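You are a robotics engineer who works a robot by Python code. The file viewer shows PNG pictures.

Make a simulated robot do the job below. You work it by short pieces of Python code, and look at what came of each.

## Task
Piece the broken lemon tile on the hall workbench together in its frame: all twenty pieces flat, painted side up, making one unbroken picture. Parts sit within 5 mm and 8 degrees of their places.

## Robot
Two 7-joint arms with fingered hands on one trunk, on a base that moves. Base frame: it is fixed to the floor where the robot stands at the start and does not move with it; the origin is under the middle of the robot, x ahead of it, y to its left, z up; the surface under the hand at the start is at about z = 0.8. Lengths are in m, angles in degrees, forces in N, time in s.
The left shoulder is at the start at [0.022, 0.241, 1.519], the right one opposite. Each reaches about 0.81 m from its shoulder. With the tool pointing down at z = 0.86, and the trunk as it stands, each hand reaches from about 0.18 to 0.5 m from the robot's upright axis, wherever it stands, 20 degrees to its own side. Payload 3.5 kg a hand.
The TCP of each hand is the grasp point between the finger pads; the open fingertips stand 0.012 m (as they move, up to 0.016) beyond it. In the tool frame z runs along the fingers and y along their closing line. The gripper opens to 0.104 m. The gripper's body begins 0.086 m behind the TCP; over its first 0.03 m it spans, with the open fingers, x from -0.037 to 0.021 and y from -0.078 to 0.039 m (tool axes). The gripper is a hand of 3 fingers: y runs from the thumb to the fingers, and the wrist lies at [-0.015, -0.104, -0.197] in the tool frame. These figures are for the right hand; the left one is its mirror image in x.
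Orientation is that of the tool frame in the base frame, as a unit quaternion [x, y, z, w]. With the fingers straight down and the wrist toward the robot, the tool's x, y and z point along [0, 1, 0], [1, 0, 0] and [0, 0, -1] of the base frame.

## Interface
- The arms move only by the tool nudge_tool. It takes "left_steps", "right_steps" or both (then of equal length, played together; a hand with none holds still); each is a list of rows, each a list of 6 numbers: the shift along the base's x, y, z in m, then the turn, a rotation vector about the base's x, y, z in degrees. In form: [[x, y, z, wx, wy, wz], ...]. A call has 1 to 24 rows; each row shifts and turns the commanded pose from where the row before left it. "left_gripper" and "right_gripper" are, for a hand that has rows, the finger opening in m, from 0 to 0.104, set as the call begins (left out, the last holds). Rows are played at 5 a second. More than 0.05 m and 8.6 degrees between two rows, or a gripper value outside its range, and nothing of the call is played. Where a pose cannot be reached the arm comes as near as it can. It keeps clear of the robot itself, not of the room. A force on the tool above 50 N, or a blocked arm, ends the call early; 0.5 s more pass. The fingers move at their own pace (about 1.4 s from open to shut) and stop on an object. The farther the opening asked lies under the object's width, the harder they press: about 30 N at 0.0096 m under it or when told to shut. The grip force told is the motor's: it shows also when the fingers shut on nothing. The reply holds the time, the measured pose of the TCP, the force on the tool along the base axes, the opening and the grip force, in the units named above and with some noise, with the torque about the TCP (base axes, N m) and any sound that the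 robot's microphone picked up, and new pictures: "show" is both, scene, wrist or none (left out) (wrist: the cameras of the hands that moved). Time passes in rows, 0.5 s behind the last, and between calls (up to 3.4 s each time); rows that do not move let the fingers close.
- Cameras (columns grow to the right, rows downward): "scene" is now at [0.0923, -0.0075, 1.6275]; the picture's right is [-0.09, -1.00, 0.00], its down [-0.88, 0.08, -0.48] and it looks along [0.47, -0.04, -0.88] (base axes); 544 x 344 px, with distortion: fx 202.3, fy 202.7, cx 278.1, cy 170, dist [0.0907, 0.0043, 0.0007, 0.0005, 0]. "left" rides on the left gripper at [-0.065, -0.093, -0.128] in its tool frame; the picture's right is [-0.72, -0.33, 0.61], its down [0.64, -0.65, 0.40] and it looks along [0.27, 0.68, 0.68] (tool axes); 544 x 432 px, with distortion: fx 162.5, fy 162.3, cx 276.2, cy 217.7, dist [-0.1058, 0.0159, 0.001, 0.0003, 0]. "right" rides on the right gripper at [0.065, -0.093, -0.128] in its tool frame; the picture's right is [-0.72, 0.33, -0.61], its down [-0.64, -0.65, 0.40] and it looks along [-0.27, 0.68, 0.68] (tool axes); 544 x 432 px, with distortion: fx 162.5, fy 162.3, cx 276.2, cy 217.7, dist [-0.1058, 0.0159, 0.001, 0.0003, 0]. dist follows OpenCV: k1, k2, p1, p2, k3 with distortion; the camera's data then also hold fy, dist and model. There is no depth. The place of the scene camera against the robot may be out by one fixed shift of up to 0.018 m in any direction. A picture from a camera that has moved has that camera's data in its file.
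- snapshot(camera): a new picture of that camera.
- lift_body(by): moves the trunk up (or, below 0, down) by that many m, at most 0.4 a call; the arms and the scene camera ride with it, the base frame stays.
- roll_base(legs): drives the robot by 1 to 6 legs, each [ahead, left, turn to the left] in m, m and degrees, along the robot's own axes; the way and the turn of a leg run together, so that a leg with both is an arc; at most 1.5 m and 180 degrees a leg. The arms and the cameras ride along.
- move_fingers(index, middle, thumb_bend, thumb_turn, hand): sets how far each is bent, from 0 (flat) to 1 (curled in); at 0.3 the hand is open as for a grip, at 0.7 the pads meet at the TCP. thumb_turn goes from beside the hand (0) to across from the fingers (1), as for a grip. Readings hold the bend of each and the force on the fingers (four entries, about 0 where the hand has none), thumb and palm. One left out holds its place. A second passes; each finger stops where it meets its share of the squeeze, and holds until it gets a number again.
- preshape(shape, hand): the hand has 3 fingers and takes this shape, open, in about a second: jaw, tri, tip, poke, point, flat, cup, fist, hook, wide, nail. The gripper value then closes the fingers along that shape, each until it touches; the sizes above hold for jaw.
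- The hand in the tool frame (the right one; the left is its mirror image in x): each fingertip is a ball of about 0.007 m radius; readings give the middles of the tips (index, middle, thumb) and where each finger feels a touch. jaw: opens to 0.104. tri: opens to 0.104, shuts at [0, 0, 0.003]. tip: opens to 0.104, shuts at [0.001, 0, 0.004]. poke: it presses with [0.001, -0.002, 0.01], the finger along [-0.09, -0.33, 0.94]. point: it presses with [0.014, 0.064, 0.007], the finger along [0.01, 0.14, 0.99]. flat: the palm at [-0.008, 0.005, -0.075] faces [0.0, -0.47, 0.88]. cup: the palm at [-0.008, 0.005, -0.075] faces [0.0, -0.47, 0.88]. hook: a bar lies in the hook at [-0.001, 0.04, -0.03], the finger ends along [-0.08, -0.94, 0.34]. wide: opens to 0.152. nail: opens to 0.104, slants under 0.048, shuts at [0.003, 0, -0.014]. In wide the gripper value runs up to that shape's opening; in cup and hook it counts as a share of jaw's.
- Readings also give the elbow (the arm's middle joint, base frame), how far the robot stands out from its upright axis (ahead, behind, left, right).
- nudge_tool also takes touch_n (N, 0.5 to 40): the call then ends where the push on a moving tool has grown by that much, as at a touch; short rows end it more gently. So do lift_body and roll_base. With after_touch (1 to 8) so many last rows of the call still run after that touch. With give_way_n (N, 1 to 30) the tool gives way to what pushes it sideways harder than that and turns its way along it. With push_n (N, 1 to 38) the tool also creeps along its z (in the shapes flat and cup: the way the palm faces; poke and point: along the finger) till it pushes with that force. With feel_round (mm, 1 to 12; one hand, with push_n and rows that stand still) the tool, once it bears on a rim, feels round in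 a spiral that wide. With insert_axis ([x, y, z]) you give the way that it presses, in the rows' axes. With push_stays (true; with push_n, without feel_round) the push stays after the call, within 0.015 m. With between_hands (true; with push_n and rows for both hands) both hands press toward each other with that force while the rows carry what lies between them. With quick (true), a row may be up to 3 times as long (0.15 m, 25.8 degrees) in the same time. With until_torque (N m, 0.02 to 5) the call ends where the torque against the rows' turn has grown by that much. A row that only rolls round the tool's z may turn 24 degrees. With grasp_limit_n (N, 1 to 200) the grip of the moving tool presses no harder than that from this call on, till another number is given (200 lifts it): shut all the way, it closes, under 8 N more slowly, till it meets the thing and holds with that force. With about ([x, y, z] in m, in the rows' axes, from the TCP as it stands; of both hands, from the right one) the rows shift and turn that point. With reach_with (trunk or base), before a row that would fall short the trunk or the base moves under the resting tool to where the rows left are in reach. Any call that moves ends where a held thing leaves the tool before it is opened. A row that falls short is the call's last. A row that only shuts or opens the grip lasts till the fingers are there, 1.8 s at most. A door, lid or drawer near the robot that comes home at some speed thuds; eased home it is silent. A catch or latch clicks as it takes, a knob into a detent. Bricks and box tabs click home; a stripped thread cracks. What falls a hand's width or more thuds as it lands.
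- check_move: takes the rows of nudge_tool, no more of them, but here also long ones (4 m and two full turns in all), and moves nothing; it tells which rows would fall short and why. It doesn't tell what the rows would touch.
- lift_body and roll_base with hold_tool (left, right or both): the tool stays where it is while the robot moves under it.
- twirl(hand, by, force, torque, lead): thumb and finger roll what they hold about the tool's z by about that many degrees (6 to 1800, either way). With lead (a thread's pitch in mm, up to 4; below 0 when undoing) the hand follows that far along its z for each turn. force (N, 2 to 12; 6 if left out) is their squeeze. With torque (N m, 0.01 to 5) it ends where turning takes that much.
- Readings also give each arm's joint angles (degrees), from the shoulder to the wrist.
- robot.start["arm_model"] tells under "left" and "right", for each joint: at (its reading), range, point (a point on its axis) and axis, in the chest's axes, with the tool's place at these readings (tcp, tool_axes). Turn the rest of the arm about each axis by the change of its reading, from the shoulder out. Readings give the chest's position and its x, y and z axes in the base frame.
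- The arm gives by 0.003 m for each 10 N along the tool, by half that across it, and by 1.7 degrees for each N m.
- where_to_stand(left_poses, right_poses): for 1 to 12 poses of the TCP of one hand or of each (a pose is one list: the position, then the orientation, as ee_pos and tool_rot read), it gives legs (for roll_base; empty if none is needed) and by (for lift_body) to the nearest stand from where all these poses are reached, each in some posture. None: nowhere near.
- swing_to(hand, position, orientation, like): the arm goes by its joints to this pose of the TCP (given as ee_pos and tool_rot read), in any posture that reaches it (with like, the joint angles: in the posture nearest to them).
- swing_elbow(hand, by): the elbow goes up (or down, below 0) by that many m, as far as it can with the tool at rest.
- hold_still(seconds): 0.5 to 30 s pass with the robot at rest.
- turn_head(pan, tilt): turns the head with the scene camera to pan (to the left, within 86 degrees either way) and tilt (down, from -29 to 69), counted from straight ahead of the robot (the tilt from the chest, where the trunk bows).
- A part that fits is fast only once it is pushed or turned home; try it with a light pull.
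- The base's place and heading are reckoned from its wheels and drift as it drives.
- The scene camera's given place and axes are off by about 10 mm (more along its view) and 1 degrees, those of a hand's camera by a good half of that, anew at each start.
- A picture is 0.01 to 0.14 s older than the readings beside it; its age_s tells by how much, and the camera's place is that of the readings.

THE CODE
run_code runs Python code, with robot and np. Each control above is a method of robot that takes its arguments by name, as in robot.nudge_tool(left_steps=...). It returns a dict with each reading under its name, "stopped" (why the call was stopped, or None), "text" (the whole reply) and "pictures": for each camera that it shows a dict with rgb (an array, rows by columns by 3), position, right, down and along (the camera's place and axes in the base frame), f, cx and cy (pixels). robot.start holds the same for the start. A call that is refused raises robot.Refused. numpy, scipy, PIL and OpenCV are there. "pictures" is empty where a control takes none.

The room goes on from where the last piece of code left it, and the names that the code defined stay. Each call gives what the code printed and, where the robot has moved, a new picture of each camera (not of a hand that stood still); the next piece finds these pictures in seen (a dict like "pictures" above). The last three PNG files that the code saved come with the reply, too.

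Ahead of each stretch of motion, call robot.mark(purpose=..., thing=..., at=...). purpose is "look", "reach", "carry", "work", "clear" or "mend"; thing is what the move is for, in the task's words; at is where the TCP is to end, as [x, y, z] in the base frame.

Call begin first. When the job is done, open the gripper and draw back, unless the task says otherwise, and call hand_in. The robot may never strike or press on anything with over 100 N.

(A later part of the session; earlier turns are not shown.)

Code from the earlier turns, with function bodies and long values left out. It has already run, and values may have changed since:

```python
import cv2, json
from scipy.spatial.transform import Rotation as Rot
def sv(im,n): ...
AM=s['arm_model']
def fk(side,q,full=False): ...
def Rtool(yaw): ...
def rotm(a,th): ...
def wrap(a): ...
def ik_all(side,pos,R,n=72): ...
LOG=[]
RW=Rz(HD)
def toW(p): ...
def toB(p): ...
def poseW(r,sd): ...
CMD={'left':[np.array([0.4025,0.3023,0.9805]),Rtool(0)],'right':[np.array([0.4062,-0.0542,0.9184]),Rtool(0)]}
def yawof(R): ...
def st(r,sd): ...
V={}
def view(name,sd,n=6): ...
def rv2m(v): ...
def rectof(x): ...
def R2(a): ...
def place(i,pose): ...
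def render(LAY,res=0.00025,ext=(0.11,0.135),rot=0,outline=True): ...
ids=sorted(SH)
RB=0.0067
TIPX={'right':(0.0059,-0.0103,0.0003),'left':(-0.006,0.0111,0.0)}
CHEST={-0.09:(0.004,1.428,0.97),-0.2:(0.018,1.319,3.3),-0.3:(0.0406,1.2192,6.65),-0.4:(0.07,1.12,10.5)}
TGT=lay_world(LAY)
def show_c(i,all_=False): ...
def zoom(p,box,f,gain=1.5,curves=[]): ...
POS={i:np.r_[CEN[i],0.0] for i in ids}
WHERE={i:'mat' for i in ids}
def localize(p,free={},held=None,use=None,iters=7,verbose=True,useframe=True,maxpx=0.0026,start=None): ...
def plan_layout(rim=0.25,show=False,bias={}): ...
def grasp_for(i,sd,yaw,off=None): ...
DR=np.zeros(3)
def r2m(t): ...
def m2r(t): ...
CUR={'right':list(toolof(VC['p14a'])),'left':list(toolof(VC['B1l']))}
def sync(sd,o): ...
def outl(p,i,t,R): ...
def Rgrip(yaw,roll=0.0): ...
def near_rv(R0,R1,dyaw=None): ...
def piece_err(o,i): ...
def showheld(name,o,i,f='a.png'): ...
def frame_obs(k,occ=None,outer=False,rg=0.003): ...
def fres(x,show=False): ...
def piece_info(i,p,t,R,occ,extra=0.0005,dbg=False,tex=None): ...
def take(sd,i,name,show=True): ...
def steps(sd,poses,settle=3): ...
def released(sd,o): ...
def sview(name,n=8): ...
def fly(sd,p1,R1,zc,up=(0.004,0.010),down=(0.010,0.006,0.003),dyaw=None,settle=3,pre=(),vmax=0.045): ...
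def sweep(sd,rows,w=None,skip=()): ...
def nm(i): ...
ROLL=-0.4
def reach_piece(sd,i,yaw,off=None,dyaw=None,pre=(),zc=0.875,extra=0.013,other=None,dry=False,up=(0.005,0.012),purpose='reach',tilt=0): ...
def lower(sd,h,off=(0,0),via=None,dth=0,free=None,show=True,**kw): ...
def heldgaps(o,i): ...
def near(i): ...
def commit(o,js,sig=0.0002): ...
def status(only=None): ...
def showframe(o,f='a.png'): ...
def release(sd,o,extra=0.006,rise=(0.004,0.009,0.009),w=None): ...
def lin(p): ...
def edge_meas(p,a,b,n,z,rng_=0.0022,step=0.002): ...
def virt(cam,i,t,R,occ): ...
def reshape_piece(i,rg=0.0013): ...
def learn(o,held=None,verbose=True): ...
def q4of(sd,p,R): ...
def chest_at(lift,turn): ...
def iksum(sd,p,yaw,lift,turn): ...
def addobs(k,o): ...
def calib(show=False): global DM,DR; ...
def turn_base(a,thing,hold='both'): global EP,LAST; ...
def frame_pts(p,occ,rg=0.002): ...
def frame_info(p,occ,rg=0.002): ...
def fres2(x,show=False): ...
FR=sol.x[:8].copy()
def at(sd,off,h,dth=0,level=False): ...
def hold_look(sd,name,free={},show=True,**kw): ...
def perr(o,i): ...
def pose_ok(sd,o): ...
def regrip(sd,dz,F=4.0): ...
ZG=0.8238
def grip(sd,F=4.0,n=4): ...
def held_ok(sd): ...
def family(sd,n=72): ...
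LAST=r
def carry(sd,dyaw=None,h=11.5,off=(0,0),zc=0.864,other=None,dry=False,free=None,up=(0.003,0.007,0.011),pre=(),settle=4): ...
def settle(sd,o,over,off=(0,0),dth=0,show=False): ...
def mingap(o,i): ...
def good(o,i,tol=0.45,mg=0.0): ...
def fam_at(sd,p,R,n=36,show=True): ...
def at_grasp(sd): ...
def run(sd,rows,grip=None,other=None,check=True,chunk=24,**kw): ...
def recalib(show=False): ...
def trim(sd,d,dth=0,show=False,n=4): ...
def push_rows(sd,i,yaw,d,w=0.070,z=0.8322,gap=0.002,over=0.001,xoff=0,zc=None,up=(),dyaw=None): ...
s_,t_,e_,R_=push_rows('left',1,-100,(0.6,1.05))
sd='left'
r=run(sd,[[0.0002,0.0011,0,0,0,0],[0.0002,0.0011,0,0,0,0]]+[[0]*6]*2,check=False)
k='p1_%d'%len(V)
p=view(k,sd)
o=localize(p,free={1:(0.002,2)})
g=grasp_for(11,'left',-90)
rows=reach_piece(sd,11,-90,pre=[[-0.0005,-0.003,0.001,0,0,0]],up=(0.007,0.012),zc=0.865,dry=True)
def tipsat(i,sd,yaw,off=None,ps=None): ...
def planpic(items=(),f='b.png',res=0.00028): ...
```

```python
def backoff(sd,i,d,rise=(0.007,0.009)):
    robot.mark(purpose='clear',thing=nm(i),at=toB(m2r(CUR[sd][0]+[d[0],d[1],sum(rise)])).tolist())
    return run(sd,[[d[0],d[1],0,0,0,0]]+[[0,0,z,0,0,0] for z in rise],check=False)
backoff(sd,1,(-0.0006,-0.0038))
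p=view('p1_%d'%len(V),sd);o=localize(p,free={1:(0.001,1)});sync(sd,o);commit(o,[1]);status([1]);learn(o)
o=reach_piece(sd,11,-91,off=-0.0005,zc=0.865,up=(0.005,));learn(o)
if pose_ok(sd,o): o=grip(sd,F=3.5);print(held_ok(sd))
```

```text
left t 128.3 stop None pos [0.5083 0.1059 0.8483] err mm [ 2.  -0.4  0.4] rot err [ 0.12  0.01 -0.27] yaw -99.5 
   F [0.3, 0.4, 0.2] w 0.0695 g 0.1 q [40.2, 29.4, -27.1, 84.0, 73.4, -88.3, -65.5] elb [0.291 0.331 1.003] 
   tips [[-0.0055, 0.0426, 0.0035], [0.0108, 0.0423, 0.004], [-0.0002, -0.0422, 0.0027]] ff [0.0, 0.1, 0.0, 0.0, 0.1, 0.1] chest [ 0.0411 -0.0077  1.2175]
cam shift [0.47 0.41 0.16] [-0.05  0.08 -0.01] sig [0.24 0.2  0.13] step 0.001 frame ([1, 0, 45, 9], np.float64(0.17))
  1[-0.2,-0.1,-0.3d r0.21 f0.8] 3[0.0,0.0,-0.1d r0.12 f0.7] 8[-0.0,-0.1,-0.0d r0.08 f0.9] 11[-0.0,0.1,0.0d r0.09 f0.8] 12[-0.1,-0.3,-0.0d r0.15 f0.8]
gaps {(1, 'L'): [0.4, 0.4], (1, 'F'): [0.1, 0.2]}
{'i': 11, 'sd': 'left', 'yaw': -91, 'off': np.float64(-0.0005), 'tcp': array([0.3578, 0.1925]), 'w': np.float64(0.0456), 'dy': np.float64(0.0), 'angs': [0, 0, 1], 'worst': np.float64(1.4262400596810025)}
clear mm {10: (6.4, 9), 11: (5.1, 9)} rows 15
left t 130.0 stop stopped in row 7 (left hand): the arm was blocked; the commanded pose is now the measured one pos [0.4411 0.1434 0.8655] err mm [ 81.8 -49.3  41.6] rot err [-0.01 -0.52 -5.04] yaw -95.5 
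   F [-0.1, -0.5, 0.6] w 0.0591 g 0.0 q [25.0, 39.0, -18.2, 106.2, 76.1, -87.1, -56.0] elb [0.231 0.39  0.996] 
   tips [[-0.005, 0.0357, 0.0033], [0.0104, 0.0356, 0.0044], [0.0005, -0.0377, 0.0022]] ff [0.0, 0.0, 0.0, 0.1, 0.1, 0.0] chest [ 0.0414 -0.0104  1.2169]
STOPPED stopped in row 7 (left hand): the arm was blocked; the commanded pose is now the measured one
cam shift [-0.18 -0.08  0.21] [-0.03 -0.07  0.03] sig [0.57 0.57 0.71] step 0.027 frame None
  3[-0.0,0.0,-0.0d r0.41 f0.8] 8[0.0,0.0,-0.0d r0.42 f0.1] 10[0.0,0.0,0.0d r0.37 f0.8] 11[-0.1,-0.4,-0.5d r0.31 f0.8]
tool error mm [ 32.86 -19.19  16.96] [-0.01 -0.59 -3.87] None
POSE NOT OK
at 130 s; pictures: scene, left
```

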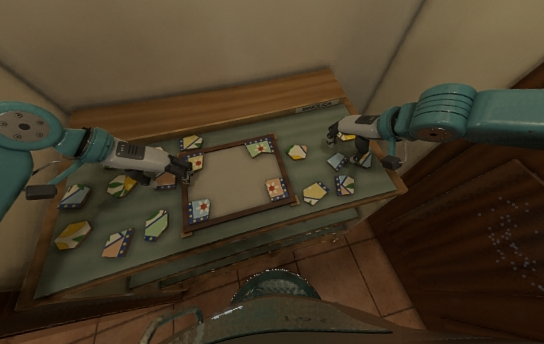

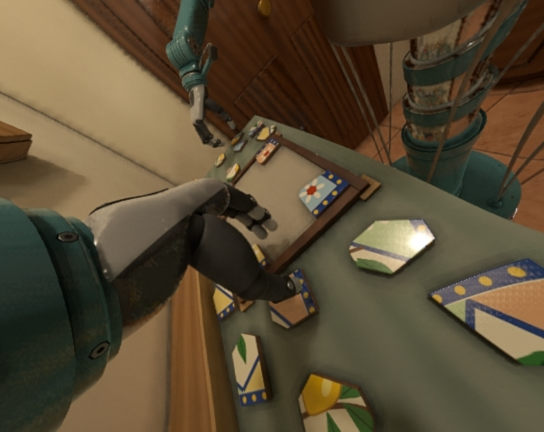

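```python
print(LAST['text'])
Q,E=family('left',72)
for q,e in zip(Q,E):
    if q[5]<0 and e[2]<1.03: print(np.round(q).astype(int),np.round(e,3))
```

```text
time: 130.0
left_ee_pos: [0.5075, 0.1019, 0.8655]
left_tool_rot: [0.999, 0.04, 0.006, 0.004]
left_ft_force: [-0.1, -0.5, 0.6]
left_moment: [0.0, 0.01, 0.0]
left_gripper_width: 0.0591
left_grasp_force: 0.0
left_shape: jaw
left_bend: [0.47, 0.48, 0.47, 0.99]
left_finger forces: [0.0, 0.0, 0.0, 0.1, 0.1, 0.0]
left_fingertips: [[-0.005, 0.0357, 0.0033], [0.0104, 0.0356, 0.0044], [0.0005, -0.0377, 0.0022]]
left_joint angles: [25.0, 39.0, -18.2, 106.2, 76.1, -87.1, -56.0]
left_elbow: [0.2576, 0.3085, 0.996]
right_ee_pos: [0.5518, -0.3367, 0.8729]
right_tool_rot: [0.446, 0.895, 0.0, 0.004]
right_ft_force: [-0.1, 0.0, 0.5]
right_moment: [0.03, 0.02, -0.03]
right_gripper_width: 0.0521
right_grasp_force: 0.0
right_shape: jaw
right_bend: [0.5, 0.5, 0.5, 1.0]
right_finger forces: [0.1, 0.1, 0.1, 0.0, 0.0, 0.1]
right_fingertips: [[0.0063, 0.0326, 0.0041], [-0.0109, 0.0328, 0.0042], [-0.001, -0.0339, 0.0025]]
right_joint angles: [77.5, 64.3, -96.3, 117.6, 51.7, -39.5, 30.8]
right_elbow: [0.3093, -0.6135, 1.1601]
left joints allow a turn about the tool's z of: [160.0, -150.0]
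the left forearm leant on something, up to 28 N
trunk travel left (down, up): [-0.311, 0.443]
robot x, y, heading: [0.0966, -0.1168, 0.4]
stands out: [0.518, 0.24, 0.498, 0.568]
chest position: [0.1408, -0.1193, 1.2169]
chest axes: [[0.9929, 0.0053, -0.1189], [-0.0052, 1.0, 0.0011], [0.1189, -0.0005, 0.9929]]
head pan, tilt: [-5.3, 61.6]
stops so far: 1
stopped in row 7 (left hand): the arm was blocked; the commanded pose is now the measured one
[  21   17    2  106   58 -110  -65] [0.216 0.292 0.942]
[  21   20   -1  106   61 -106  -63] [0.217 0.31  0.948]
[  22   24   -4  106   65 -102  -61] [0.219 0.327 0.955]
[ 22  28  -7 106  68 -99 -60] [0.222 0.344 0.964]
[ 23  32 -11 106  71 -95 -58] [0.225 0.36  0.973]
[ 24  36 -15 106  74 -91 -57] [0.229 0.374 0.984]
[ 25  39 -19 106  76 -87 -56] [0.233 0.388 0.996]
[ 27  43 -23 106  79 -83 -55] [0.237 0.401 1.009]
[ 29  46 -28 106  82 -79 -54] [0.243 0.412 1.023]
at 130 s; pictures: none, as the robot has not moved
```

```python
def swing(sd,by,purpose,thing):
    global LAST
    robot.mark(purpose=purpose,thing=thing,at=LAST[sd+'_ee_pos'])
    r=robot.swing_elbow(hand=sd,by=by);LAST=r;LOG.append((r['time'],{s:(CMD[s][0].copy(),CMD[s][1].copy()) for s in CMD},dict({k:v for k,v in r.items() if k!='pictures'},swing=True)));st(r,sd)
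    print([l for l in r['text'].split('\n') if 'leant' in l or 'elbow ' in l]);return r
def resetcmd(sd,r):
    p,R=poseW(r,sd);CMD[sd][0]=p.copy();CMD[sd][1]=R.copy();CUR[sd]=[r2m(p),rv2m(DR)@R]
resetcmd('left',LAST)
r=swing('left',-0.075,'mend','left forearm, off the door post')
p=view('m_%d'%len(V),'left');o=localize(p);sync('left',o);print(CUR['left'][0])
```

```text
left t 131.2 stop None pos [0.4418 0.1437 0.8658] err mm [0.7 0.3 0.3] rot err [0. 0. 0.] yaw -95.5 
   F [-0.2, 0.0, 0.0] w 0.0591 g 0.0 q [21.3, 18.4, 1.1, 106.4, 59.5, -108.0, -64.5] elb [0.216 0.302 0.944] 
   tips [[-0.005, 0.0357, 0.0033], [0.0104, 0.0356, 0.0044], [0.0005, -0.0377, 0.0022]] ff [0.1, 0.0, 0.0, 0.1, 0.1, 0.0] chest [ 0.0408 -0.0079  1.2168]
['the left forearm leant on something, up to 10 N']
cam shift [-0.55  0.67 -0.49] [-0.16  0.15  0.04] sig [0.23 0.23 0.19] step 0.001 frame ([0, 0, 42, 8], np.float64(0.19))
  3[-0.0,-0.1,-0.2d r0.05 f0.8] 4[-0.0,-0.0,-0.0d r0.17 f0.2] 7[-0.0,0.2,-0.1d r0.17 f0.5] 8[-0.1,-0.3,0.2d r0.13 f0.4] 10[-0.1,0.1,0.0d r0.16 f0.6] 11[0.1,0.3,0.4d r0.12 f0.8] 12[-0.1,-0.3,0.0d r0.14 f0.8]
[0.4387 0.1443 0.8651]
at 131 s; pictures: scene
```

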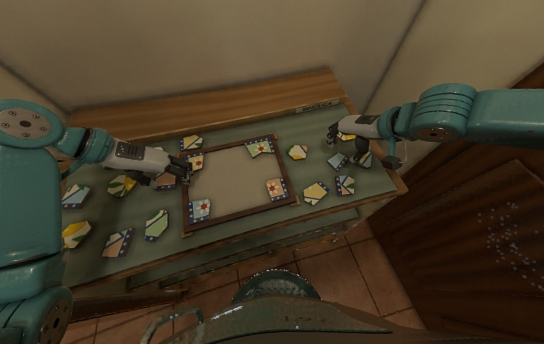

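```python
def jac(sd,q):
    p,R,pts,axs=fk(sd,q,True);return p,R,np.concatenate([np.cross(axs,p-pts).T,axs.T]),pts
def swivel(sd,q):
    p,R,J,pts=jac(sd,q);sg=1 if sd=='left' else -1
    S=np.array([0.02,sg*0.2405,0]);E=elbow_c(sd,q);W=wrist_c(sd,q);u=(W-S)/np.linalg.norm(W-S);e0=np.array([0,0,-1.])+u*u[2];e0/=np.linalg.norm(e0);e1=np.cross(u,e0)
    return sg*np.degrees(np.arctan2((E-S)@e1,(E-S)@e0))
def elbow_c(sd,q):
    sg=1 if sd=='left' else -1;R3=Rot.from_euler('YXZ',[-q[0],sg*q[1],sg*q[2]],degrees=True).as_matrix();return np.array([0.02,sg*0.2405,0])+R3@np.array([0.029,0,-0.302])
def wrist_c(sd,q):
    sg=1 if sd=='left' else -1;R3=Rot.from_euler('YXZ',[-q[0],sg*q[1],sg*q[2]],degrees=True).as_matrix()
    return elbow_c(sd,q)+R3@rotm([0,-1,0],np.radians(q[3]))@np.array([-0.029,0,-0.2783])
print(AM['left']['range'],AM['left']['at'])
prev=None
for t,cm,r in LOG:
    if prev is not None:
        for s in ('left','right'):
            q0,q1=np.array(prev[s+'_joint angles']),np.array(r[s+'_joint angles'])
            if np.abs(q1-q0).max()>8: print(s[0],t,np.round(q0).astype(int),'->',np.round(q1).astype(int),'sw %.0f -> %.0f'%(swivel(s,q0),swivel(s,q1)),'SW' if r.get('swing') else '')
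    prev=r
```

```text
[[-66.0, 170.0], [-23.0, 147.0], [-147.0, 147.0], [2.0, 144.0], [-164.0, 164.0], [-115.0, 115.0], [-172.0, 172.0]] [-5.01, 12.24, 5.52, 109.39, 13.8, -67.85, -1.12]
r 10.8 [ 27  23 -22 119  11 -96  33] -> [ 28  36  -6 101  28 -82  20] sw 30 -> 35 
r 12.9 [ 28  36  -6 101  28 -82  20] -> [ 22  39 -14 103  52 -70 -15] sw 35 -> 44 
r 27.5 [ 20  38 -15 101  51 -65 -16] -> [ 48  20 -36  74  72 -83 -64] sw 44 -> 40 
r 43.5 [ 48  22 -36  73  71 -82 -65] -> [ 41  33 -22  70  64 -67 -43] sw 41 -> 41 
r 52.4 [ 41  33 -22  70  64 -67 -43] -> [  78   -2  -95   60   56 -109  147] sw 41 -> 88 
l 62.9 [ 24  27   1 108  20 -88  15] -> [ 34  21  -9 100  17 -86  14] sw 25 -> 23 
r 62.9 [  78    1  -93   66   55 -111  149] -> [  76   16  -90   47   61 -105  150] sw 87 -> 89 
r 70.1 [  76   16  -90   47   61 -105  150] -> [  90   21 -116  120   29  -66   93] sw 89 -> 105 
r 73.1 [  90   21 -116  120   29  -66   93] -> [ 100   13 -128  107   45  -21   49] sw 105 -> 122 
r 81.9 [ 103   13 -129  109   48  -20   48] -> [  94   21 -132   60  -18   31  102] sw 124 -> 129 
r 90.4 [  94   21 -132   60  -18   31  102] -> [ 115   10 -147  105  -20   -4  124] sw 129 -> 144 
r 96.7 [ 115   10 -147  105  -20   -4  124] -> [ 60  46 -99 137  11 -93 102] sw 144 -> 83 
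r 102.7 [ 63  46 -98 140  14 -96 103] -> [ 67  94 -96 130  39 -31  43] sw 83 -> 106 
l 107.4 [ 34  21  -9 100  17 -86  14] -> [ 24  23   7 103  -7 -97  45] sw 23 -> 18 
r 107.4 [ 67  94 -96 130  39 -31  43] -> [ 78  64 -96 118  52 -39  31] sw 106 -> 96 
l 109.2 [ 24  23   7 103  -7 -97  45] -> [  36   14    6   78  -28 -101   74] sw 18 -> 8 
l 114.6 [ 35  14   6  76 -28 -99  75] -> [ 19  22   3 106  -1 -90  38] sw 8 -> 21 
l 119.4 [ 19  22   3 106  -1 -90  38] -> [ 38  28 -27  85  72 -86 -62] sw 21 -> 40 
l 130.0 [ 40  29 -27  84  73 -88 -66] -> [ 25  39 -18 106  76 -87 -56] sw 40 -> 45 
l 131.2 [ 25  39 -18 106  76 -87 -56] -> [  21   18    1  106   60 -108  -64] sw 45 -> 17 SW
at 131 s; pictures: none, as the robot has not moved
```

```python
def simik(sd,q0,poses,Wt=np.ones(7),k=0,rest=None):
    q=np.array(q0,float);out=[]
    for p1,R1 in poses:
        for it in range(3):
            p,R,J,_=jac(sd,q);e=np.r_[p1-p,Rot.from_matrix(R1@R.T).as_rotvec()];Jw=J/Wt
            Jp=np.linalg.pinv(Jw,1e-4);dq=(Jp@e)/Wt
            if k and it==0: dq+=((np.eye(7)-Jp@Jw)@(k*np.radians(rest-q)*Wt))/Wt
            q=q+np.degrees(dq)
        out.append(q.copy())
    return np.array(out)
DATA=[];prev=None
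for t,cm,r in LOG:
    if prev is not None and not r.get('swing'):
        for s in ('left','right'):
            q0,q1=np.array(prev[s+'_joint angles']),np.array(r[s+'_joint angles'])
            if np.abs(q1-q0).max()>8 and t not in (62.9,96.7,107.4,90.4,81.9):
                p0,R0=fk(s,q0);p1,R1=fk(s,q1);rv=Rot.from_matrix(R1@R0.T).as_rotvec();a=np.linalg.norm(rv)
                if a>2.6: continue
                n=max(8,int(np.degrees(a)/8));DATA.append((s,t,q0,q1,[(p0+(p1-p0)*f,rv2m(rv*f)@R0) for f in np.linspace(0,1,n+1)[1:]]))
    prev=r
for s,t,q0,q1,ps in DATA:
    q=simik(s,q0,ps)[-1];print(s[0],t,'sw %.0f -> %.0f  pred %.0f'%(swivel(s,q0),swivel(s,q1),swivel(s,q)))
```

```text
r 10.8 sw 30 -> 35  pred 35
r 12.9 sw 35 -> 44  pred 43
r 27.5 sw 44 -> 40  pred 40
r 43.5 sw 41 -> 41  pred 41
r 52.4 sw 41 -> 88  pred 1
r 70.1 sw 89 -> 105  pred 106
r 73.1 sw 105 -> 122  pred 126
r 102.7 sw 83 -> 106  pred 105
l 109.2 sw 18 -> 8  pred 8
l 114.6 sw 8 -> 21  pred 21
l 119.4 sw 21 -> 40  pred 39
l 130.0 sw 40 -> 45  pred 46
at 131 s; pictures: none, as the robot has not moved
```

```python
def chestW():
    return toW(LAST['chest position']),RW.T@np.array(LAST['chest axes']).T
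def armclear(sd,q):
    c,Rc=chestW();sg=1 if sd=='left' else -1
    S=c+Rc@np.array([0.02,sg*0.2405,0]);E=c+Rc@elbow_c(sd,q);W=c+Rc@wrist_c(sd,q);f=np.linspace(0,1,11)[:,None]
    P=np.concatenate([S+(E-S)*f,E+(W-E)*f]);rad=np.r_[np.full(11,0.073),np.interp(f[:,0],[0,0.5,1],[0.073,0.068,0.058])]
    if sd=='left': d=np.hypot(np.maximum(0.243-P[:,0],0),np.maximum(0.457-P[:,1],0))-rad
    else: d=P[:,1]+0.68-rad
    zb=np.where(P[:,0]+rad>0.275,P[:,2]-rad-0.83,1)
    return d.min(),zb.min(),E
def simrows(sd,rows,q0=None):
    c,Rc=chestW();q0=np.array(LAST[sd+'_joint angles']) if q0 is None else q0;p,R=fk(sd,q0);ps=[]
    for r_ in np.asarray(rows,float).reshape(-1,6):
        p=p+Rc.T@r_[:3];R=rv2m(Rc.T@np.radians(r_[3:]))@R;ps.append((p,R))
    return simik(sd,q0,ps)
def armrep(sd,Q,tag=''):
    cl=[armclear(sd,q) for q in Q];rg=np.array(AM[sd]['range']);m=np.minimum(Q-rg[:,0],rg[:,1]-Q).min(0)
    d=min(c[0] for c in cl);z=min(c[1] for c in cl)
    print('  arm%s: wall %.0f mm, bench %.0f mm, joint margin %.0f (j%d), |j6|min %.0f, end elbow %s sw %.0f'%(tag,d*1e3,z*1e3,m.min(),m.argmin()+1,np.abs(Q[:,5]).min(),np.round(cl[-1][2],3),swivel(sd,Q[-1])));return d,z,m.min()
_run=globals().get('_run',run)
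def run(sd,rows,grip=None,other=None,check=True,**kw):
    rows=np.asarray(rows,float)
    for s,rs in [(sd,rows)]+([(other[0],np.asarray(other[1],float))] if other is not None else []):
        if np.abs(rs[:,:3].sum(0)).max()>0.03 or abs(rs[:,5].sum())>10:
            d,z,m=armrep(s,simrows(s,rs))
            if d<0.012 or z<0.01: raise RuntimeError('arm too near the room')
    return _run(sd,rows,grip=grip,other=other,check=check,**kw)
def simplan(sd,seq,q0=None,p0=None,y0=None):
    q=np.array(LAST[sd+'_joint angles']) if q0 is None else q0;p=CUR[sd][0].copy() if p0 is None else p0;y=yawof(CUR[sd][1]) if y0 is None else y0
    for it in seq:
        if it[0]=='sw':
            Q,E,_=ik_all(sd,*fk(sd,q),144);ok=np.sign(Q[:,5])==np.sign(q[5]);Q=Q[ok];q=Q[np.argmin([abs(swivel(sd,a)-it[1]) for a in Q])];print('swing to',round(swivel(sd,q)));continue
        i,yp=it[:2];yq=it[2] if len(it)>2 else yp+TGT[i][2]
        for tag,p1,y1 in (('pick',np.r_[POS[i][:2],ZG],yp),('place',np.r_[TGT[i][:2],0.842],yq)):
            n=max(12,int(abs(y1-y)/8));rows=np.tile(np.r_[(p1-p)/n,0,0,(y1-y)/n],(n,1));Q=simrows(sd,rows,q);armrep(sd,Q,' %s %2d yaw %4.0f'%(tag,i,y1));q=Q[-1];p,y=p1,y1
    return q
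q=simplan('left',[(11,-91),(2,92),(3,81),(8,-12),(10,-105),(6,72),(4,79),(9,57),(7,45)])
print()
q=simplan('right',[('sw',50),(17,27),(19,-51),(20,21),(16,111),(15,-6),(18,60)])
```

```text
arm pick 11 yaw  -91: wall 71 mm, bench 39 mm, joint margin 7 (j6), |j6|min 103, end elbow [0.111 0.334 0.931] sw 22
  arm place 11 yaw   23: wall 90 mm, bench 64 mm, joint margin -22 (j2), |j6|min 72, end elbow [0.116 0.003 1.009] sw -40
  arm pick  2 yaw   92: wall 196 mm, bench 80 mm, joint margin -20 (j2), |j6|min 76, end elbow [0.298 0.139 1.   ] sw -32
  arm place  2 yaw   93: wall 198 mm, bench 97 mm, joint margin -17 (j2), |j6|min 92, end elbow [0.268 0.01  1.082] sw -42
  arm pick  3 yaw   81: wall 198 mm, bench 94 mm, joint margin -17 (j2), |j6|min 89, end elbow [0.262 0.089 0.997] sw -35
  arm place  3 yaw    1: wall 198 mm, bench 80 mm, joint margin -11 (j2), |j6|min 72, end elbow [0.127 0.053 0.966] sw -34
  arm pick  8 yaw  -12: wall 192 mm, bench 60 mm, joint margin -9 (j2), |j6|min 73, end elbow [0.119 0.161 0.919] sw -16
  arm place  8 yaw   -2: wall 198 mm, bench 63 mm, joint margin -18 (j2), |j6|min 63, end elbow [-0.01   0.033  1.008] sw -51
  arm pick 10 yaw -105: wall 21 mm, bench 71 mm, joint margin -13 (j2), |j6|min 66, end elbow [0.11  0.365 0.945] sw 28
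  arm place 10 yaw  -90: wall 44 mm, bench 34 mm, joint margin 3 (j6), |j6|min 92, end elbow [0.211 0.138 0.946] sw 0
  arm pick  6 yaw   72: wall 123 mm, bench 35 mm, joint margin 6 (j2), |j6|min 80, end elbow [0.204 0.156 0.938] sw -25
  arm place  6 yaw   -2: wall 141 mm, bench 41 mm, joint margin -1 (j2), |j6|min 79, end elbow [0.046 0.116 0.937] sw -27
  arm pick  4 yaw   79: wall 198 mm, bench 87 mm, joint margin -12 (j2), |j6|min 75, end elbow [0.28  0.062 1.033] sw -36
  arm place  4 yaw   81: wall 198 mm, bench 106 mm, joint margin -21 (j2), |j6|min 92, end elbow [0.151 0.009 1.008] sw -47
  arm pick  9 yaw   57: wall 123 mm, bench 77 mm, joint margin -20 (j2), |j6|min 81, end elbow [0.093 0.144 0.922] sw -21
  arm place  9 yaw  -11: wall 147 mm, bench 88 mm, joint margin -7 (j2), |j6|min 74, end elbow [0.041 0.076 0.958] sw -34
  arm pick  7 yaw   45: wall 190 mm, bench 52 mm, joint margin -7 (j2), |j6|min 74, end elbow [0.156 0.118 0.936] sw -28
  arm place  7 yaw  -18: wall 198 mm, bench 62 mm, joint margin -2 (j2), |j6|min 77, end elbow [0.084 0.104 0.937] sw -25

swing to 50
  arm pick 17 yaw   27: wall 149 mm, bench 113 mm, joint margin 27 (j4), |j6|min 64, end elbow [ 0.058 -0.449  0.99 ] sw 50
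  arm place 17 yaw   -8: wall 174 mm, bench 105 mm, joint margin 8 (j2), |j6|min 67, end elbow [ 0.09  -0.154  0.935] sw 6
  arm pick 19 yaw  -51: wall 308 mm, bench 122 mm, joint margin 11 (j2), |j6|min 98, end elbow [ 0.014 -0.299  0.915] sw 14
  arm place 19 yaw   54: wall 282 mm, bench 83 mm, joint margin 13 (j4), |j6|min 79, end elbow [ 0.145 -0.303  0.944] sw 33
  arm pick 20 yaw   21: wall 194 mm, bench 91 mm, joint margin 13 (j4), |j6|min 73, end elbow [ 0.022 -0.413  0.96 ] sw 42
  arm place 20 yaw   85: wall 203 mm, bench 76 mm, joint margin 11 (j2), |j6|min 68, end elbow [ 0.273 -0.208  1.053] sw 41
  arm pick 16 yaw  111: wall 256 mm, bench 132 mm, joint margin 15 (j2), |j6|min 70, end elbow [ 0.249 -0.351  1.044] sw 49
  arm place 16 yaw   45: wall 238 mm, bench 79 mm, joint margin 26 (j6), |j6|min 72, end elbow [ 0.161 -0.33   0.959] sw 37
  arm pick 15 yaw   -6: wall 193 mm, bench 83 mm, joint margin 35 (j4), |j6|min 69, end elbow [ 0.117 -0.414  0.98 ] sw 40
  arm place 15 yaw  -15: wall 205 mm, bench 70 mm, joint margin 13 (j2), |j6|min 72, end elbow [ 0.163 -0.199  0.952] sw 18
  arm pick 18 yaw   60: wall 112 mm, bench 72 mm, joint margin 20 (j2), |j6|min 60, end elbow [ 0.079 -0.495  1.048] sw 65
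  arm place 18 yaw  -11: wall 115 mm, bench 86 mm, joint margin 9 (j2), |j6|min 58, end elbow [ 0.139 -0.17   0.947] sw 17
at 131 s; pictures: none, as the robot has not moved
```

```python
for yaw in (-110,-105,-100,-95):
    g=grasp_for(10,'left',yaw);print(yaw,{k:(np.round(v,4) if k in('tcp','w','dy','off') else v) for k,v in g.items()})
q=simplan('left',[(10,-105),(11,-91)])
rows=reach_piece(sd,10,-105,zc=0.862,up=(),dry=True);Q=simrows(sd,rows);armrep(sd,Q)
for q in Q: print(np.round(q).astype(int),np.round(armclear(sd,q)[0]*1e3),np.round(armclear(sd,q)[2],3))
planpic([(10,'left',-105),(11,'left',-91)])
```

```text
-110 {'i': 10, 'sd': 'left', 'yaw': -110, 'off': np.float64(0.001), 'tcp': array([0.3376, 0.2712]), 'w': np.float64(0.043), 'dy': np.float64(0.0015), 'angs': [5, 5, -8], 'worst': np.float64(8.445306779020155)}
-105 {'i': 10, 'sd': 'left', 'yaw': -105, 'off': np.float64(0.001), 'tcp': array([0.3374, 0.271 ]), 'w': np.float64(0.0428), 'dy': np.float64(0.0), 'angs': [0, 0, -3], 'worst': np.float64(3.4453067790201666)}
-100 {'i': 10, 'sd': 'left', 'yaw': -100, 'off': np.float64(0.001), 'tcp': array([0.3373, 0.2709]), 'w': np.float64(0.0431), 'dy': np.float64(-0.0015), 'angs': [-5, -5, 2], 'worst': np.float64(4.854172850374219)}
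-95 {'i': 10, 'sd': 'left', 'yaw': -95, 'off': np.float64(0.001), 'tcp': array([0.3371, 0.2707]), 'w': np.float64(0.0438), 'dy': np.float64(-0.003), 'angs': [-10, -10, 7], 'worst': np.float64(9.854172850374212)}
  arm pick 10 yaw -105: wall 15 mm, bench 40 mm, joint margin 5 (j6), |j6|min 108, end elbow [0.108 0.379 0.952] sw 31
  arm place 10 yaw  -90: wall 36 mm, bench 31 mm, joint margin 6 (j6), |j6|min 91, end elbow [0.217 0.147 0.945] sw 3
  arm pick 11 yaw  -91: wall 68 mm, bench 32 mm, joint margin 13 (j6), |j6|min 93, end elbow [0.111 0.338 0.933] sw 24
  arm place 11 yaw   23: wall 87 mm, bench 65 mm, joint margin -21 (j2), |j6|min 73, end elbow [0.118 0.006 1.006] sw -39
{'i': 10, 'sd': 'left', 'yaw': -105, 'off': np.float64(0.001), 'tcp': array([0.3374, 0.271 ]), 'w': np.float64(0.0428), 'dy': np.float64(0.0), 'angs': [0, 0, -3], 'worst': np.float64(3.4453067790201666)}
clear mm {10: (5.1, 7), 'wall': (34.1, 6)} rows 13
every row is in reach
left fingertips at the last pose, as now bent (base frame): [[0.379, 0.174, 0.821], [0.394, 0.172, 0.821], [0.39, 0.247, 0.821]]
  arm: wall 14 mm, bench 41 mm, joint margin 1 (j6), |j6|min 108, end elbow [0.11  0.377 0.952] sw 31
[  21   19    1  107   60 -108  -65] 81.0 [0.214 0.306 0.945]
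[  19   20    3  109   62 -110  -67] 73.0 [0.204 0.316 0.944]
[  14   23    7  112   66 -111  -69] 59.0 [0.183 0.335 0.943]
[   8   26   13  115   70 -113  -73] 41.0 [0.156 0.356 0.946]
[   2   28   18  116   73 -114  -77] 24.0 [0.132 0.371 0.95 ]
[  -1   29   20  116   74 -114  -80] 16.0 [0.119 0.379 0.953]
[  -2   29   20  116   74 -114  -82] 14.0 [0.116 0.38  0.954]
[  -2   29   20  114   73 -112  -84] 15.0 [0.112 0.379 0.953]
[  -3   28   19  113   72 -112  -85] 15.0 [0.111 0.378 0.952]
[  -3   28   19  113   71 -111  -86] 15.0 [0.11  0.377 0.952]
[  -3   28   19  113   71 -111  -86] 15.0 [0.11  0.377 0.952]
[  -3   28   19  113   71 -111  -86] 15.0 [0.11  0.377 0.952]
[  -3   28   19  113   71 -111  -86] 15.0 [0.11  0.377 0.952]
at 131 s; pictures: scene, b.png
```

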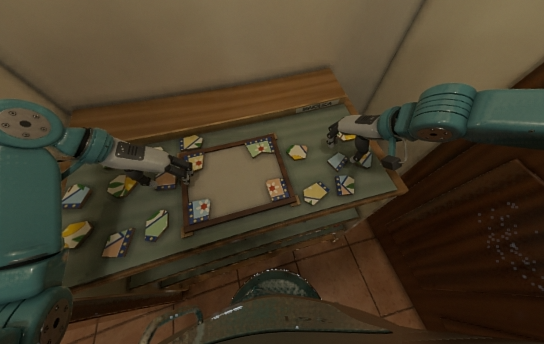

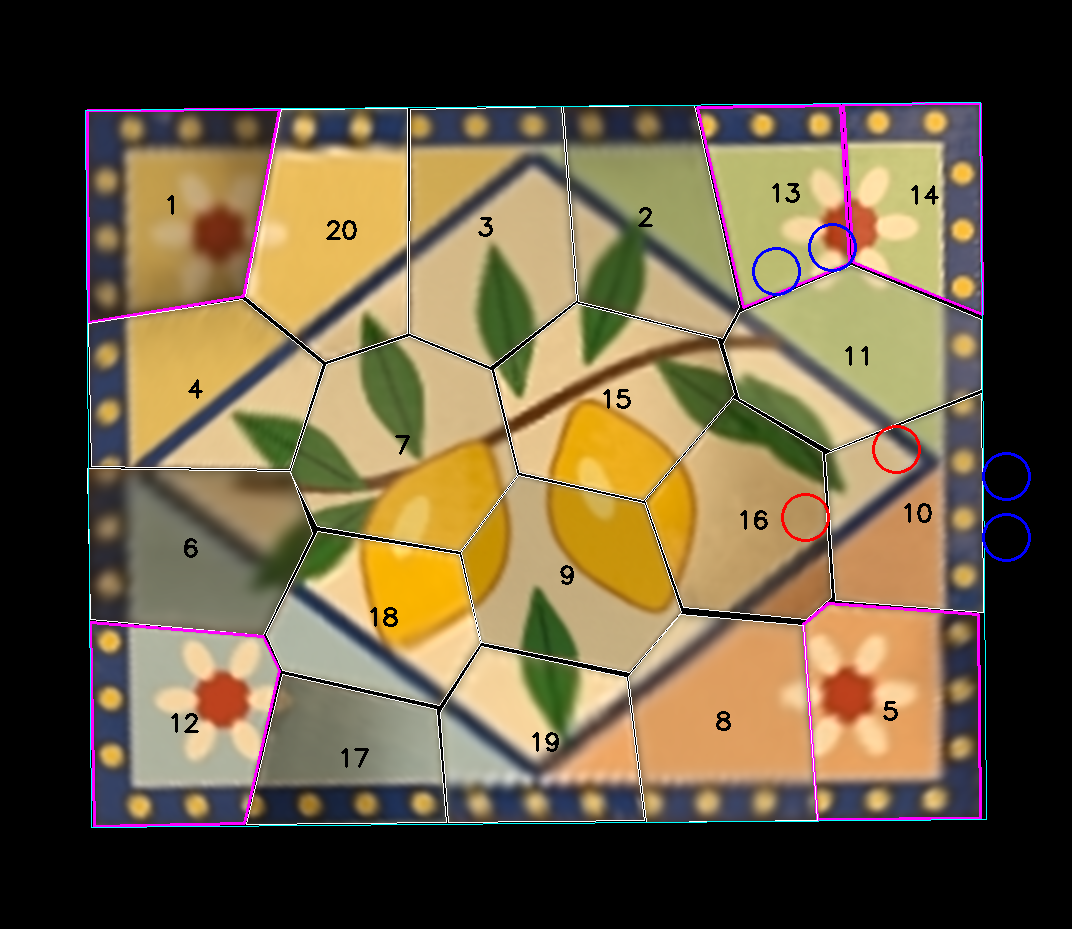

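```python
show_c(10,True)
print('pick -105');fam_at('left',np.r_[POS[10][:2],ZG],Rgrip(-105,ROLL),72)
print('pick -97');fam_at('left',np.r_[POS[10][:2],ZG],Rgrip(-97,ROLL),72)
print('place 90');fam_at('left',np.r_[TGT[10][:2],0.838],Rgrip(90,ROLL),72)
print('place 2');fam_at('left',np.r_[TGT[2][:2],0.842],Rgrip(93,ROLL),72)
print(CHEST)
```

```text
piece 10 turn 15
  l yaw -105-> -90 sc 4 ang [0, 0, -3] dy 0.0 w 43 off 2 lip 264 need [] blk [16] pick [-0.09, -0.2, -0.3, -0.4] place [-0.2, -0.3, -0.4]
  l yaw   -6->   9 sc 20 ang [12, 12, 14] dy 3.7 w 54 off 2 lip 232 need [] blk [5, 11] pick [-0.09, -0.2, -0.3] place [-0.2, -0.3, -0.4]
  l yaw   18->  33 sc 26 ang [-12, -12, -4] dy -3.6 w 61 off 2 lip 232 need [] blk [5, 11, 16] pick [-0.09, -0.2] place [-0.3, -0.4]
  l yaw   78->  93 sc 4 ang [0, 0, 3] dy 0.1 w 43 off 2 lip 255 need [] blk [16] pick [-0.09, -0.2] place []
  l yaw  141-> 156 sc 32 ang [19, 19, -4] dy 6.0 w 68 off -4 lip 234 need [] blk [5, 11] pick [-0.09, -0.2] place []
  l yaw  171->-174 sc 20 ang [-11, -11, -15] dy -3.2 w 53 off 2 lip 235 need [] blk [5, 11] pick [-0.09, -0.2] place [-0.4]
pick -105
   [  -3   27   19  113   71 -112  -86] [0.11  0.373 0.949]
   [  -4   31   17  113   74 -108  -84] [0.108 0.39  0.96 ]
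   [  -5   35   14  113   77 -104  -83] [0.108 0.406 0.971]
   [ -6  39  12 113  79 -99 -82] [0.109 0.422 0.983]
   [ -8  43  10 113  82 -95 -82] [0.111 0.436 0.996]
   [ -8  47   8 113  85 -91 -81] [0.114 0.45  1.01 ]
   [ -9  51   5 113  87 -87 -81] [0.118 0.462 1.025]
   [ -9  55   2 113  90 -82 -81] [0.123 0.473 1.04 ]
   [-10  59   0 113  92 -78 -81] [0.129 0.483 1.056]
   [ -9  63  -4 113  95 -74 -81] [0.136 0.492 1.072]
   [ -8  67  -8 113  97 -69 -81] [0.144 0.499 1.089]
   [ -6  71 -12 113 100 -65 -82] [0.153 0.504 1.106]
   [ -3  75 -19 113 103 -61 -83] [0.162 0.508 1.122]
   [  4  78 -28 113 106 -57 -84] [0.172 0.511 1.139]
   [ 18  82 -45 113 110 -53 -86] [0.183 0.512 1.155]
   [ 46  84 -75 113 114 -49 -88] [0.195 0.511 1.171]
   [  82   83 -114  113  118  -45  -91] [0.207 0.509 1.187]
   [ 105   81 -140  113  123  -41  -94] [0.219 0.505 1.202]
   [102  -4 136 113 -91 -81 160] [0.399 0.171 1.218]
   [ 99  -7 133 113 -88 -85 160] [0.397 0.157 1.204]
   [ 96 -10 130 113 -86 -89 160] [0.393 0.145 1.19 ]
   [ 92 -12 126 113 -83 -93 160] [0.387 0.134 1.174]
   [ 89 -15 122 113 -80 -98 161] [0.381 0.124 1.158]
   [  85  -17  118  113  -78 -102  162] [0.374 0.115 1.142]
   [  82  -19  114  113  -75 -106  163] [0.366 0.108 1.126]
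   [  78  -20  110  113  -72 -110  164] [0.358 0.103 1.109]
pick -97
   [  -4   23   24  115   67 -112  -82] [0.099 0.354 0.94 ]
   [  -5   26   21  115   70 -108  -81] [0.096 0.372 0.949]
   [  -7   30   19  115   73 -104  -79] [0.094 0.389 0.959]
   [  -8   34   17  115   76 -100  -78] [0.093 0.405 0.97 ]
   [-10  38  15 115  78 -95 -77] [0.094 0.421 0.982]
   [-11  42  13 115  81 -91 -76] [0.095 0.436 0.996]
   [-12  46  11 115  83 -87 -76] [0.098 0.45  1.01 ]
   [-13  50   9 115  86 -82 -75] [0.102 0.462 1.025]
   [-14  54   7 115  88 -78 -75] [0.107 0.474 1.04 ]
   [-15  58   4 115  90 -74 -75] [0.113 0.484 1.056]
   [-15  62   2 115  93 -69 -75] [0.12  0.493 1.073]
   [-15  66  -1 115  96 -65 -75] [0.128 0.501 1.089]
   [-15  70  -5 115  98 -61 -76] [0.137 0.507 1.106]
   [-13  74  -9 115 101 -56 -77] [0.147 0.511 1.123]
   [-10  78 -15 115 104 -52 -78] [0.158 0.514 1.139]
   [ -1  82 -26 115 108 -48 -79] [0.169 0.516 1.156]
   [ 21  85 -52 115 112 -44 -82] [0.181 0.515 1.172]
   [  74   86 -108  115  116  -40  -84] [0.193 0.514 1.187]
   [101  -3 137 115 -86 -82 162] [0.401 0.177 1.218]
   [ 99  -6 134 115 -84 -86 162] [0.398 0.163 1.204]
   [ 96  -9 130 115 -81 -90 163] [0.394 0.15  1.189]
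   [ 92 -11 127 115 -79 -95 164] [0.389 0.139 1.173]
   [ 89 -14 123 115 -76 -99 165] [0.383 0.129 1.157]
   [  85  -16  119  115  -74 -103  166] [0.376 0.12  1.141]
   [  81  -18  115  115  -71 -107  167] [0.368 0.112 1.124]
   [  78  -19  111  115  -68 -111  169] [0.359 0.106 1.108]
place 90
place 2
   [  75  -13  -88   38   55 -112  154] [0.347 0.084 1.107]
   [  76  -13  -92   38   60 -110  155] [0.349 0.084 1.113]
   [  78  -13  -97   38   65 -109  156] [0.351 0.083 1.118]
   [  80  -14 -101   38   70 -107  157] [0.353 0.082 1.124]
   [  81  -14 -105   38   75 -106  157] [0.354 0.081 1.129]
   [  83  -14 -110   38   80 -104  158] [0.354 0.079 1.135]
   [  84  -15 -114   38   85 -102  158] [0.355 0.076 1.14 ]
   [  86  -16 -119   38   89 -101  158] [0.355 0.074 1.146]
   [  87  -17 -123   38   94  -99  158] [0.354 0.071 1.151]
   [  88  -17 -127   38   99  -97  158] [0.354 0.068 1.155]
   [  90  -18 -132   38  103  -96  157] [0.352 0.065 1.16 ]
   [  91  -20 -136   38  108  -94  157] [0.351 0.061 1.164]
   [  92  -21 -140   38  113  -92  156] [0.349 0.057 1.168]
{-0.09: (0.004, 1.428, 0.97), -0.2: (0.018, 1.319, 3.3), -0.3: (0.0406, 1.2192, 6.65), -0.4: (0.07, 1.12, 10.5)}
at 131 s; pictures: none, as the robot has not moved
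```

```python
c0,Rc0=chestW();print(c0,np.round(Rc0,3),toW(np.r_[LAST['robot x, y, heading'][:2],0]))
def marg(sd,p,R,c,Rc,n=72,hi=80):
    Q,E,W=ik_all(sd,Rc.T@(p-c),Rc.T@R,n)
    if not len(Q): return -99,None
    rg=np.array(AM[sd]['range']);m=np.minimum(Q-rg[:,0],rg[:,1]-Q);m[:,3]=np.minimum(m[:,3],Q[:,3]-35);m=m.min(1)
    E=E@Rc.T+c;W=Rc@W+c;f=np.linspace(0,1,6)[:,None,None];P=E+(W-E)*f;rad=np.interp(f[:,0,0],[0,0.5,1],[0.073,0.068,0.058])[:,None]
    d=(np.hypot(np.maximum(0.243-P[...,0],0),np.maximum(0.457-P[...,1],0))-rad).min(0) if sd=='left' else (P[...,1]+0.68-rad).min(0)
    sc=np.minimum(m,d*1e3/3);sc[(Q[:,5]>-20)|(E[:,2]>c[2]-0.09)]=-99
    k=sc.argmax();return sc[k],Q[k]
JOBS={'left':[(10,-103),(11,-91),(2,92),(3,81),(8,-12),(6,72),(4,79),(9,57),(7,45)],'right':[(17,27),(19,-51),(20,21),(16,111),(15,-6),(18,60)]}
def stand_eval(dx,dy,turn,lift,sides=('left','right')):
    c,Rc=chest_at(lift,turn);c=c+[dx,dy,0];out={}
    for sd in sides:
        for i,y in JOBS[sd]:
            if WHERE[i]!='mat': continue
            out[i]=(round(marg(sd,np.r_[POS[i][:2],ZG],Rgrip(y),c,Rc)[0]),round(marg(sd,np.r_[TGT[i][:2],0.842],Rgrip(y+TGT[i][2]),c,Rc)[0]))
    return out
for st_ in [(0,0,-10,-0.3),(0,0,-10,-0.25),(0,0,-10,-0.2),(0,-0.05,-10,-0.3),(0,-0.1,-10,-0.3),(0,-0.1,-10,-0.25),(0,-0.15,-10,-0.3),(0,0,-20,-0.3),(0,-0.05,-20,-0.3),(0,-0.1,0,-0.3),(0,-0.15,0,-0.3)]:
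    print(st_,stand_eval(*st_))
```

```text
[ 0.0408 -0.0079  1.2168] [[ 0.979  0.169  0.117]
 [-0.168  0.986 -0.02 ]
 [-0.119 -0.     0.993]] [-0.0017 -0.0002  0.    ]
(0, 0, -10, -0.3) {10: (5, 42), 11: (18, 20), 2: (16, 4), 3: (16, 32), 8: (23, 18), 6: (21, 13), 4: (19, 2), 9: (13, 24), 7: (24, 23), 17: (33, 15), 19: (16, 31), 20: (13, 13), 16: (21, 37), 15: (49, 26), 18: (43, 17)}
(0, 0, -10, -0.25) {10: (9, 42), 11: (21, 22), 2: (22, -99), 3: (28, 36), 8: (33, 27), 6: (27, 23), 4: (4, 8), 9: (23, 33), 7: (30, 32), 17: (43, 19), 19: (26, 40), 20: (23, -12), 16: (1, 47), 15: (49, 25), 18: (45, 18)}
(0, 0, -10, -0.2) {10: (10, 36), 11: (26, 18), 2: (0, -99), 3: (10, 40), 8: (38, 31), 6: (32, 34), 4: (-99, 13), 9: (35, 38), 7: (37, 38), 17: (54, 18), 19: (32, 41), 20: (35, -99), 16: (-99, 44), 15: (36, 22), 18: (31, 17)}
(0, -0.05, -10, -0.3) {10: (10, 44), 11: (20, 19), 2: (20, 7), 3: (18, 33), 8: (24, 19), 6: (24, 10), 4: (17, 4), 9: (16, 17), 7: (26, 18), 17: (30, 9), 19: (18, 35), 20: (14, -2), 16: (22, 41), 15: (45, 17), 18: (38, 9)}
(0, -0.1, -10, -0.3) {10: (10, 38), 11: (23, 18), 2: (24, 6), 3: (21, 28), 8: (26, 12), 6: (28, 8), 4: (18, 4), 9: (21, 12), 7: (29, 15), 17: (28, -99), 19: (15, 26), 20: (17, -99), 16: (20, 33), 15: (41, 7), 18: (33, -99)}
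(0, -0.1, -10, -0.25) {10: (10, 48), 11: (26, 27), 2: (21, 11), 3: (32, 38), 8: (35, 21), 6: (34, 18), 4: (23, 10), 9: (30, 21), 7: (37, 25), 17: (38, -99), 19: (20, 25), 20: (26, -99), 16: (0, 31), 15: (46, 6), 18: (39, -99)}
(0, -0.15, -10, -0.3) {10: (10, 35), 11: (28, 19), 2: (29, 4), 3: (22, 26), 8: (29, 6), 6: (32, 8), 4: (20, 8), 9: (27, 9), 7: (34, 15), 17: (29, -99), 19: (12, 16), 20: (21, -99), 16: (16, 23), 15: (37, -99), 18: (29, -99)}
(0, 0, -20, -0.3) {10: (9, 39), 11: (18, 15), 2: (18, -99), 3: (15, 29), 8: (16, 17), 6: (21, 6), 4: (14, -99), 9: (8, 15), 7: (21, 14), 17: (42, 10), 19: (21, 34), 20: (21, -99), 16: (-11, 38), 15: (48, 15), 18: (45, 9)}
(0, -0.05, -20, -0.3) {10: (10, 33), 11: (22, 15), 2: (22, -99), 3: (16, 24), 8: (17, 12), 6: (24, 3), 4: (15, 3), 9: (12, 9), 7: (22, 10), 17: (39, -99), 19: (17, 25), 20: (22, -99), 16: (-9, 30), 15: (47, 6), 18: (38, -99)}
(0, -0.1, 0, -0.3) {10: (10, 47), 11: (23, 23), 2: (18, 9), 3: (24, 36), 8: (33, 19), 6: (28, 15), 4: (19, 8), 9: (26, 20), 7: (30, 24), 17: (20, 7), 19: (15, 36), 20: (10, 11), 16: (38, 37), 15: (34, 19), 18: (32, 8)}
(0, -0.15, 0, -0.3) {10: (10, 45), 11: (27, 23), 2: (14, 8), 3: (27, 35), 8: (36, 13), 6: (32, 15), 4: (24, 6), 9: (32, 16), 7: (34, 23), 17: (20, -99), 19: (13, 26), 20: (14, -99), 16: (35, 35), 15: (34, 9), 18: (28, -99)}
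at 131 s; pictures: none, as the robot has not moved
```

```python
def lift(by,thing,at=None,**kw):
    global LAST
    robot.mark(purpose='reach',thing=thing,at=at if at is not None else LAST['left_ee_pos'])
    r=robot.lift_body(by=by,**kw);LAST=r;LOG.append((r['time'],{s:(CMD[s][0].copy(),CMD[s][1].copy()) for s in CMD},dict({k:v for k,v in r.items() if k!='pictures'},swing=True)))
    for s in CMD:
        if not kw.get('hold_tool'): CMD[s][0]=CMD[s][0]+[0,0,by];CUR[s][0]=CUR[s][0]+[0,0,by]
        st(r,s)
    print([l for l in r['text'].split('\n') if 'leant' in l or 'trunk' in l]);return r
r=lift(0.06,nm(10),at=toB(m2r(np.r_[POS[10][:2],ZG])).tolist())
p=view('m_%d'%len(V),'left');o=localize(p);sync('left',o);learn(o);print(CUR['left'][0])
rows=reach_piece(sd,10,-102,zc=0.885,up=(),dry=True);Q=simrows(sd,rows);armrep(sd,Q)
for q in Q: print(np.round(q).astype(int),np.round(armclear(sd,q)[0]*1e3),np.round(armclear(sd,q)[2],3))
```

```text
left t 132.5 stop None pos [0.4436 0.1434 0.9247] err mm [ 2.5 -0.  -0.8] rot err [ 0.02  0.11 -0.  ] yaw -95.5 
   F [-0.9, 0.2, -0.2] w 0.0591 g 0.1 q [24.5, 35.5, -16.9, 102.5, 74.0, -89.9, -58.0] elb [0.226 0.374 1.049] 
   tips [[-0.005, 0.0357, 0.0033], [0.0104, 0.0356, 0.0044], [0.0005, -0.0377, 0.0022]] ff [0.1, 0.1, 0.1, 0.0, 0.1, 0.1] chest [ 0.0269 -0.0054  1.2773]
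right t 132.5 stop None pos [ 0.4078 -0.2966  0.9333] err mm [-1.4  0.2  1.3] rot err [ 0.05 -0.1  -0.2 ] yaw 27.0 
   F [0.8, -0.2, 0.7] w 0.0521 g 0.0 q [49.8, 60.3, -64.1, 114.2, 54.7, -49.9, 17.2] elb [ 0.093 -0.513  1.16 ] 
   tips [[0.0063, 0.0326, 0.0041], [-0.0109, 0.0328, 0.0042], [-0.001, -0.0339, 0.0025]] ff [0.0, 0.0, 0.1, 0.0, 0.0, 0.1] chest [ 0.0269 -0.0054  1.2773]
['trunk travel left (down, up): [-0.371, 0.383]']
cam shift [-0.52 -0.   -1.54] [-0.02 -0.03  0.04] sig [0.35 0.35 0.22] step 0.012 frame ([0, 0, 27, 8], np.float64(0.41))
  1[-0.0,-0.0,-0.0d r0.17 f0.3] 3[-0.0,-0.1,-0.1d r0.07 f0.8] 7[-0.0,0.1,-0.1d r0.14 f0.9] 8[-0.0,-0.1,0.1d r0.18 f0.8] 10[-0.0,0.1,0.0d r0.14 f0.8] 11[0.0,0.4,0.5d r0.11 f0.8] 12[-0.0,-0.4,-0.0d r0.19 f0.8]
sharper templates [10, 11]
[0.4394 0.1433 0.924 ]
{'i': 10, 'sd': 'left', 'yaw': -102, 'off': np.float64(0.001), 'tcp': array([0.3373, 0.2709]), 'w': np.float64(0.043), 'dy': np.float64(-0.0009), 'angs': [-3, -3, 0], 'worst': np.float64(2.854172850374222)}
clear mm {10: (4.8, 7), 'wall': (32.1, 6)} rows 13
every row is in reach
left fingertips at the last pose, as now bent (base frame): [[0.38, 0.174, 0.822], [0.396, 0.174, 0.822], [0.387, 0.248, 0.823]]
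  arm: wall -26 mm, bench 133 mm, joint margin 26 (j6), |j6|min 80, end elbow [0.111 0.448 1.068] sw 61
[ 23  36 -17 102  74 -89 -60] 10.0 [0.221 0.377 1.048]
[ 20  38 -15 103  75 -88 -63] 4.0 [0.207 0.389 1.048]
[ 13  41 -12 105  78 -87 -67] -3.0 [0.181 0.411 1.052]
[  4  46  -7 107  81 -85 -72] -14.0 [0.15  0.435 1.063]
[ -4  49  -2 108  84 -83 -77] -23.0 [0.126 0.451 1.073]
[ -8  49   0 107  85 -82 -81] -26.0 [0.113 0.456 1.078]
[ -8  49  -1 105  84 -82 -84] -25.0 [0.111 0.455 1.076]
[ -8  48  -2 104  84 -81 -85] -24.0 [0.111 0.452 1.072]
[ -8  48  -2 102  83 -81 -86] -23.0 [0.111 0.449 1.069]
[ -7  47  -3 102  83 -80 -87] -22.0 [0.111 0.448 1.068]
[ -7  47  -3 102  83 -80 -87] -22.0 [0.111 0.448 1.068]
[ -7  47  -3 102  83 -80 -87] -22.0 [0.111 0.448 1.068]
[ -7  47  -3 102  83 -80 -87] -22.0 [0.111 0.448 1.068]
at 133 s; pictures: scene, right, left
```

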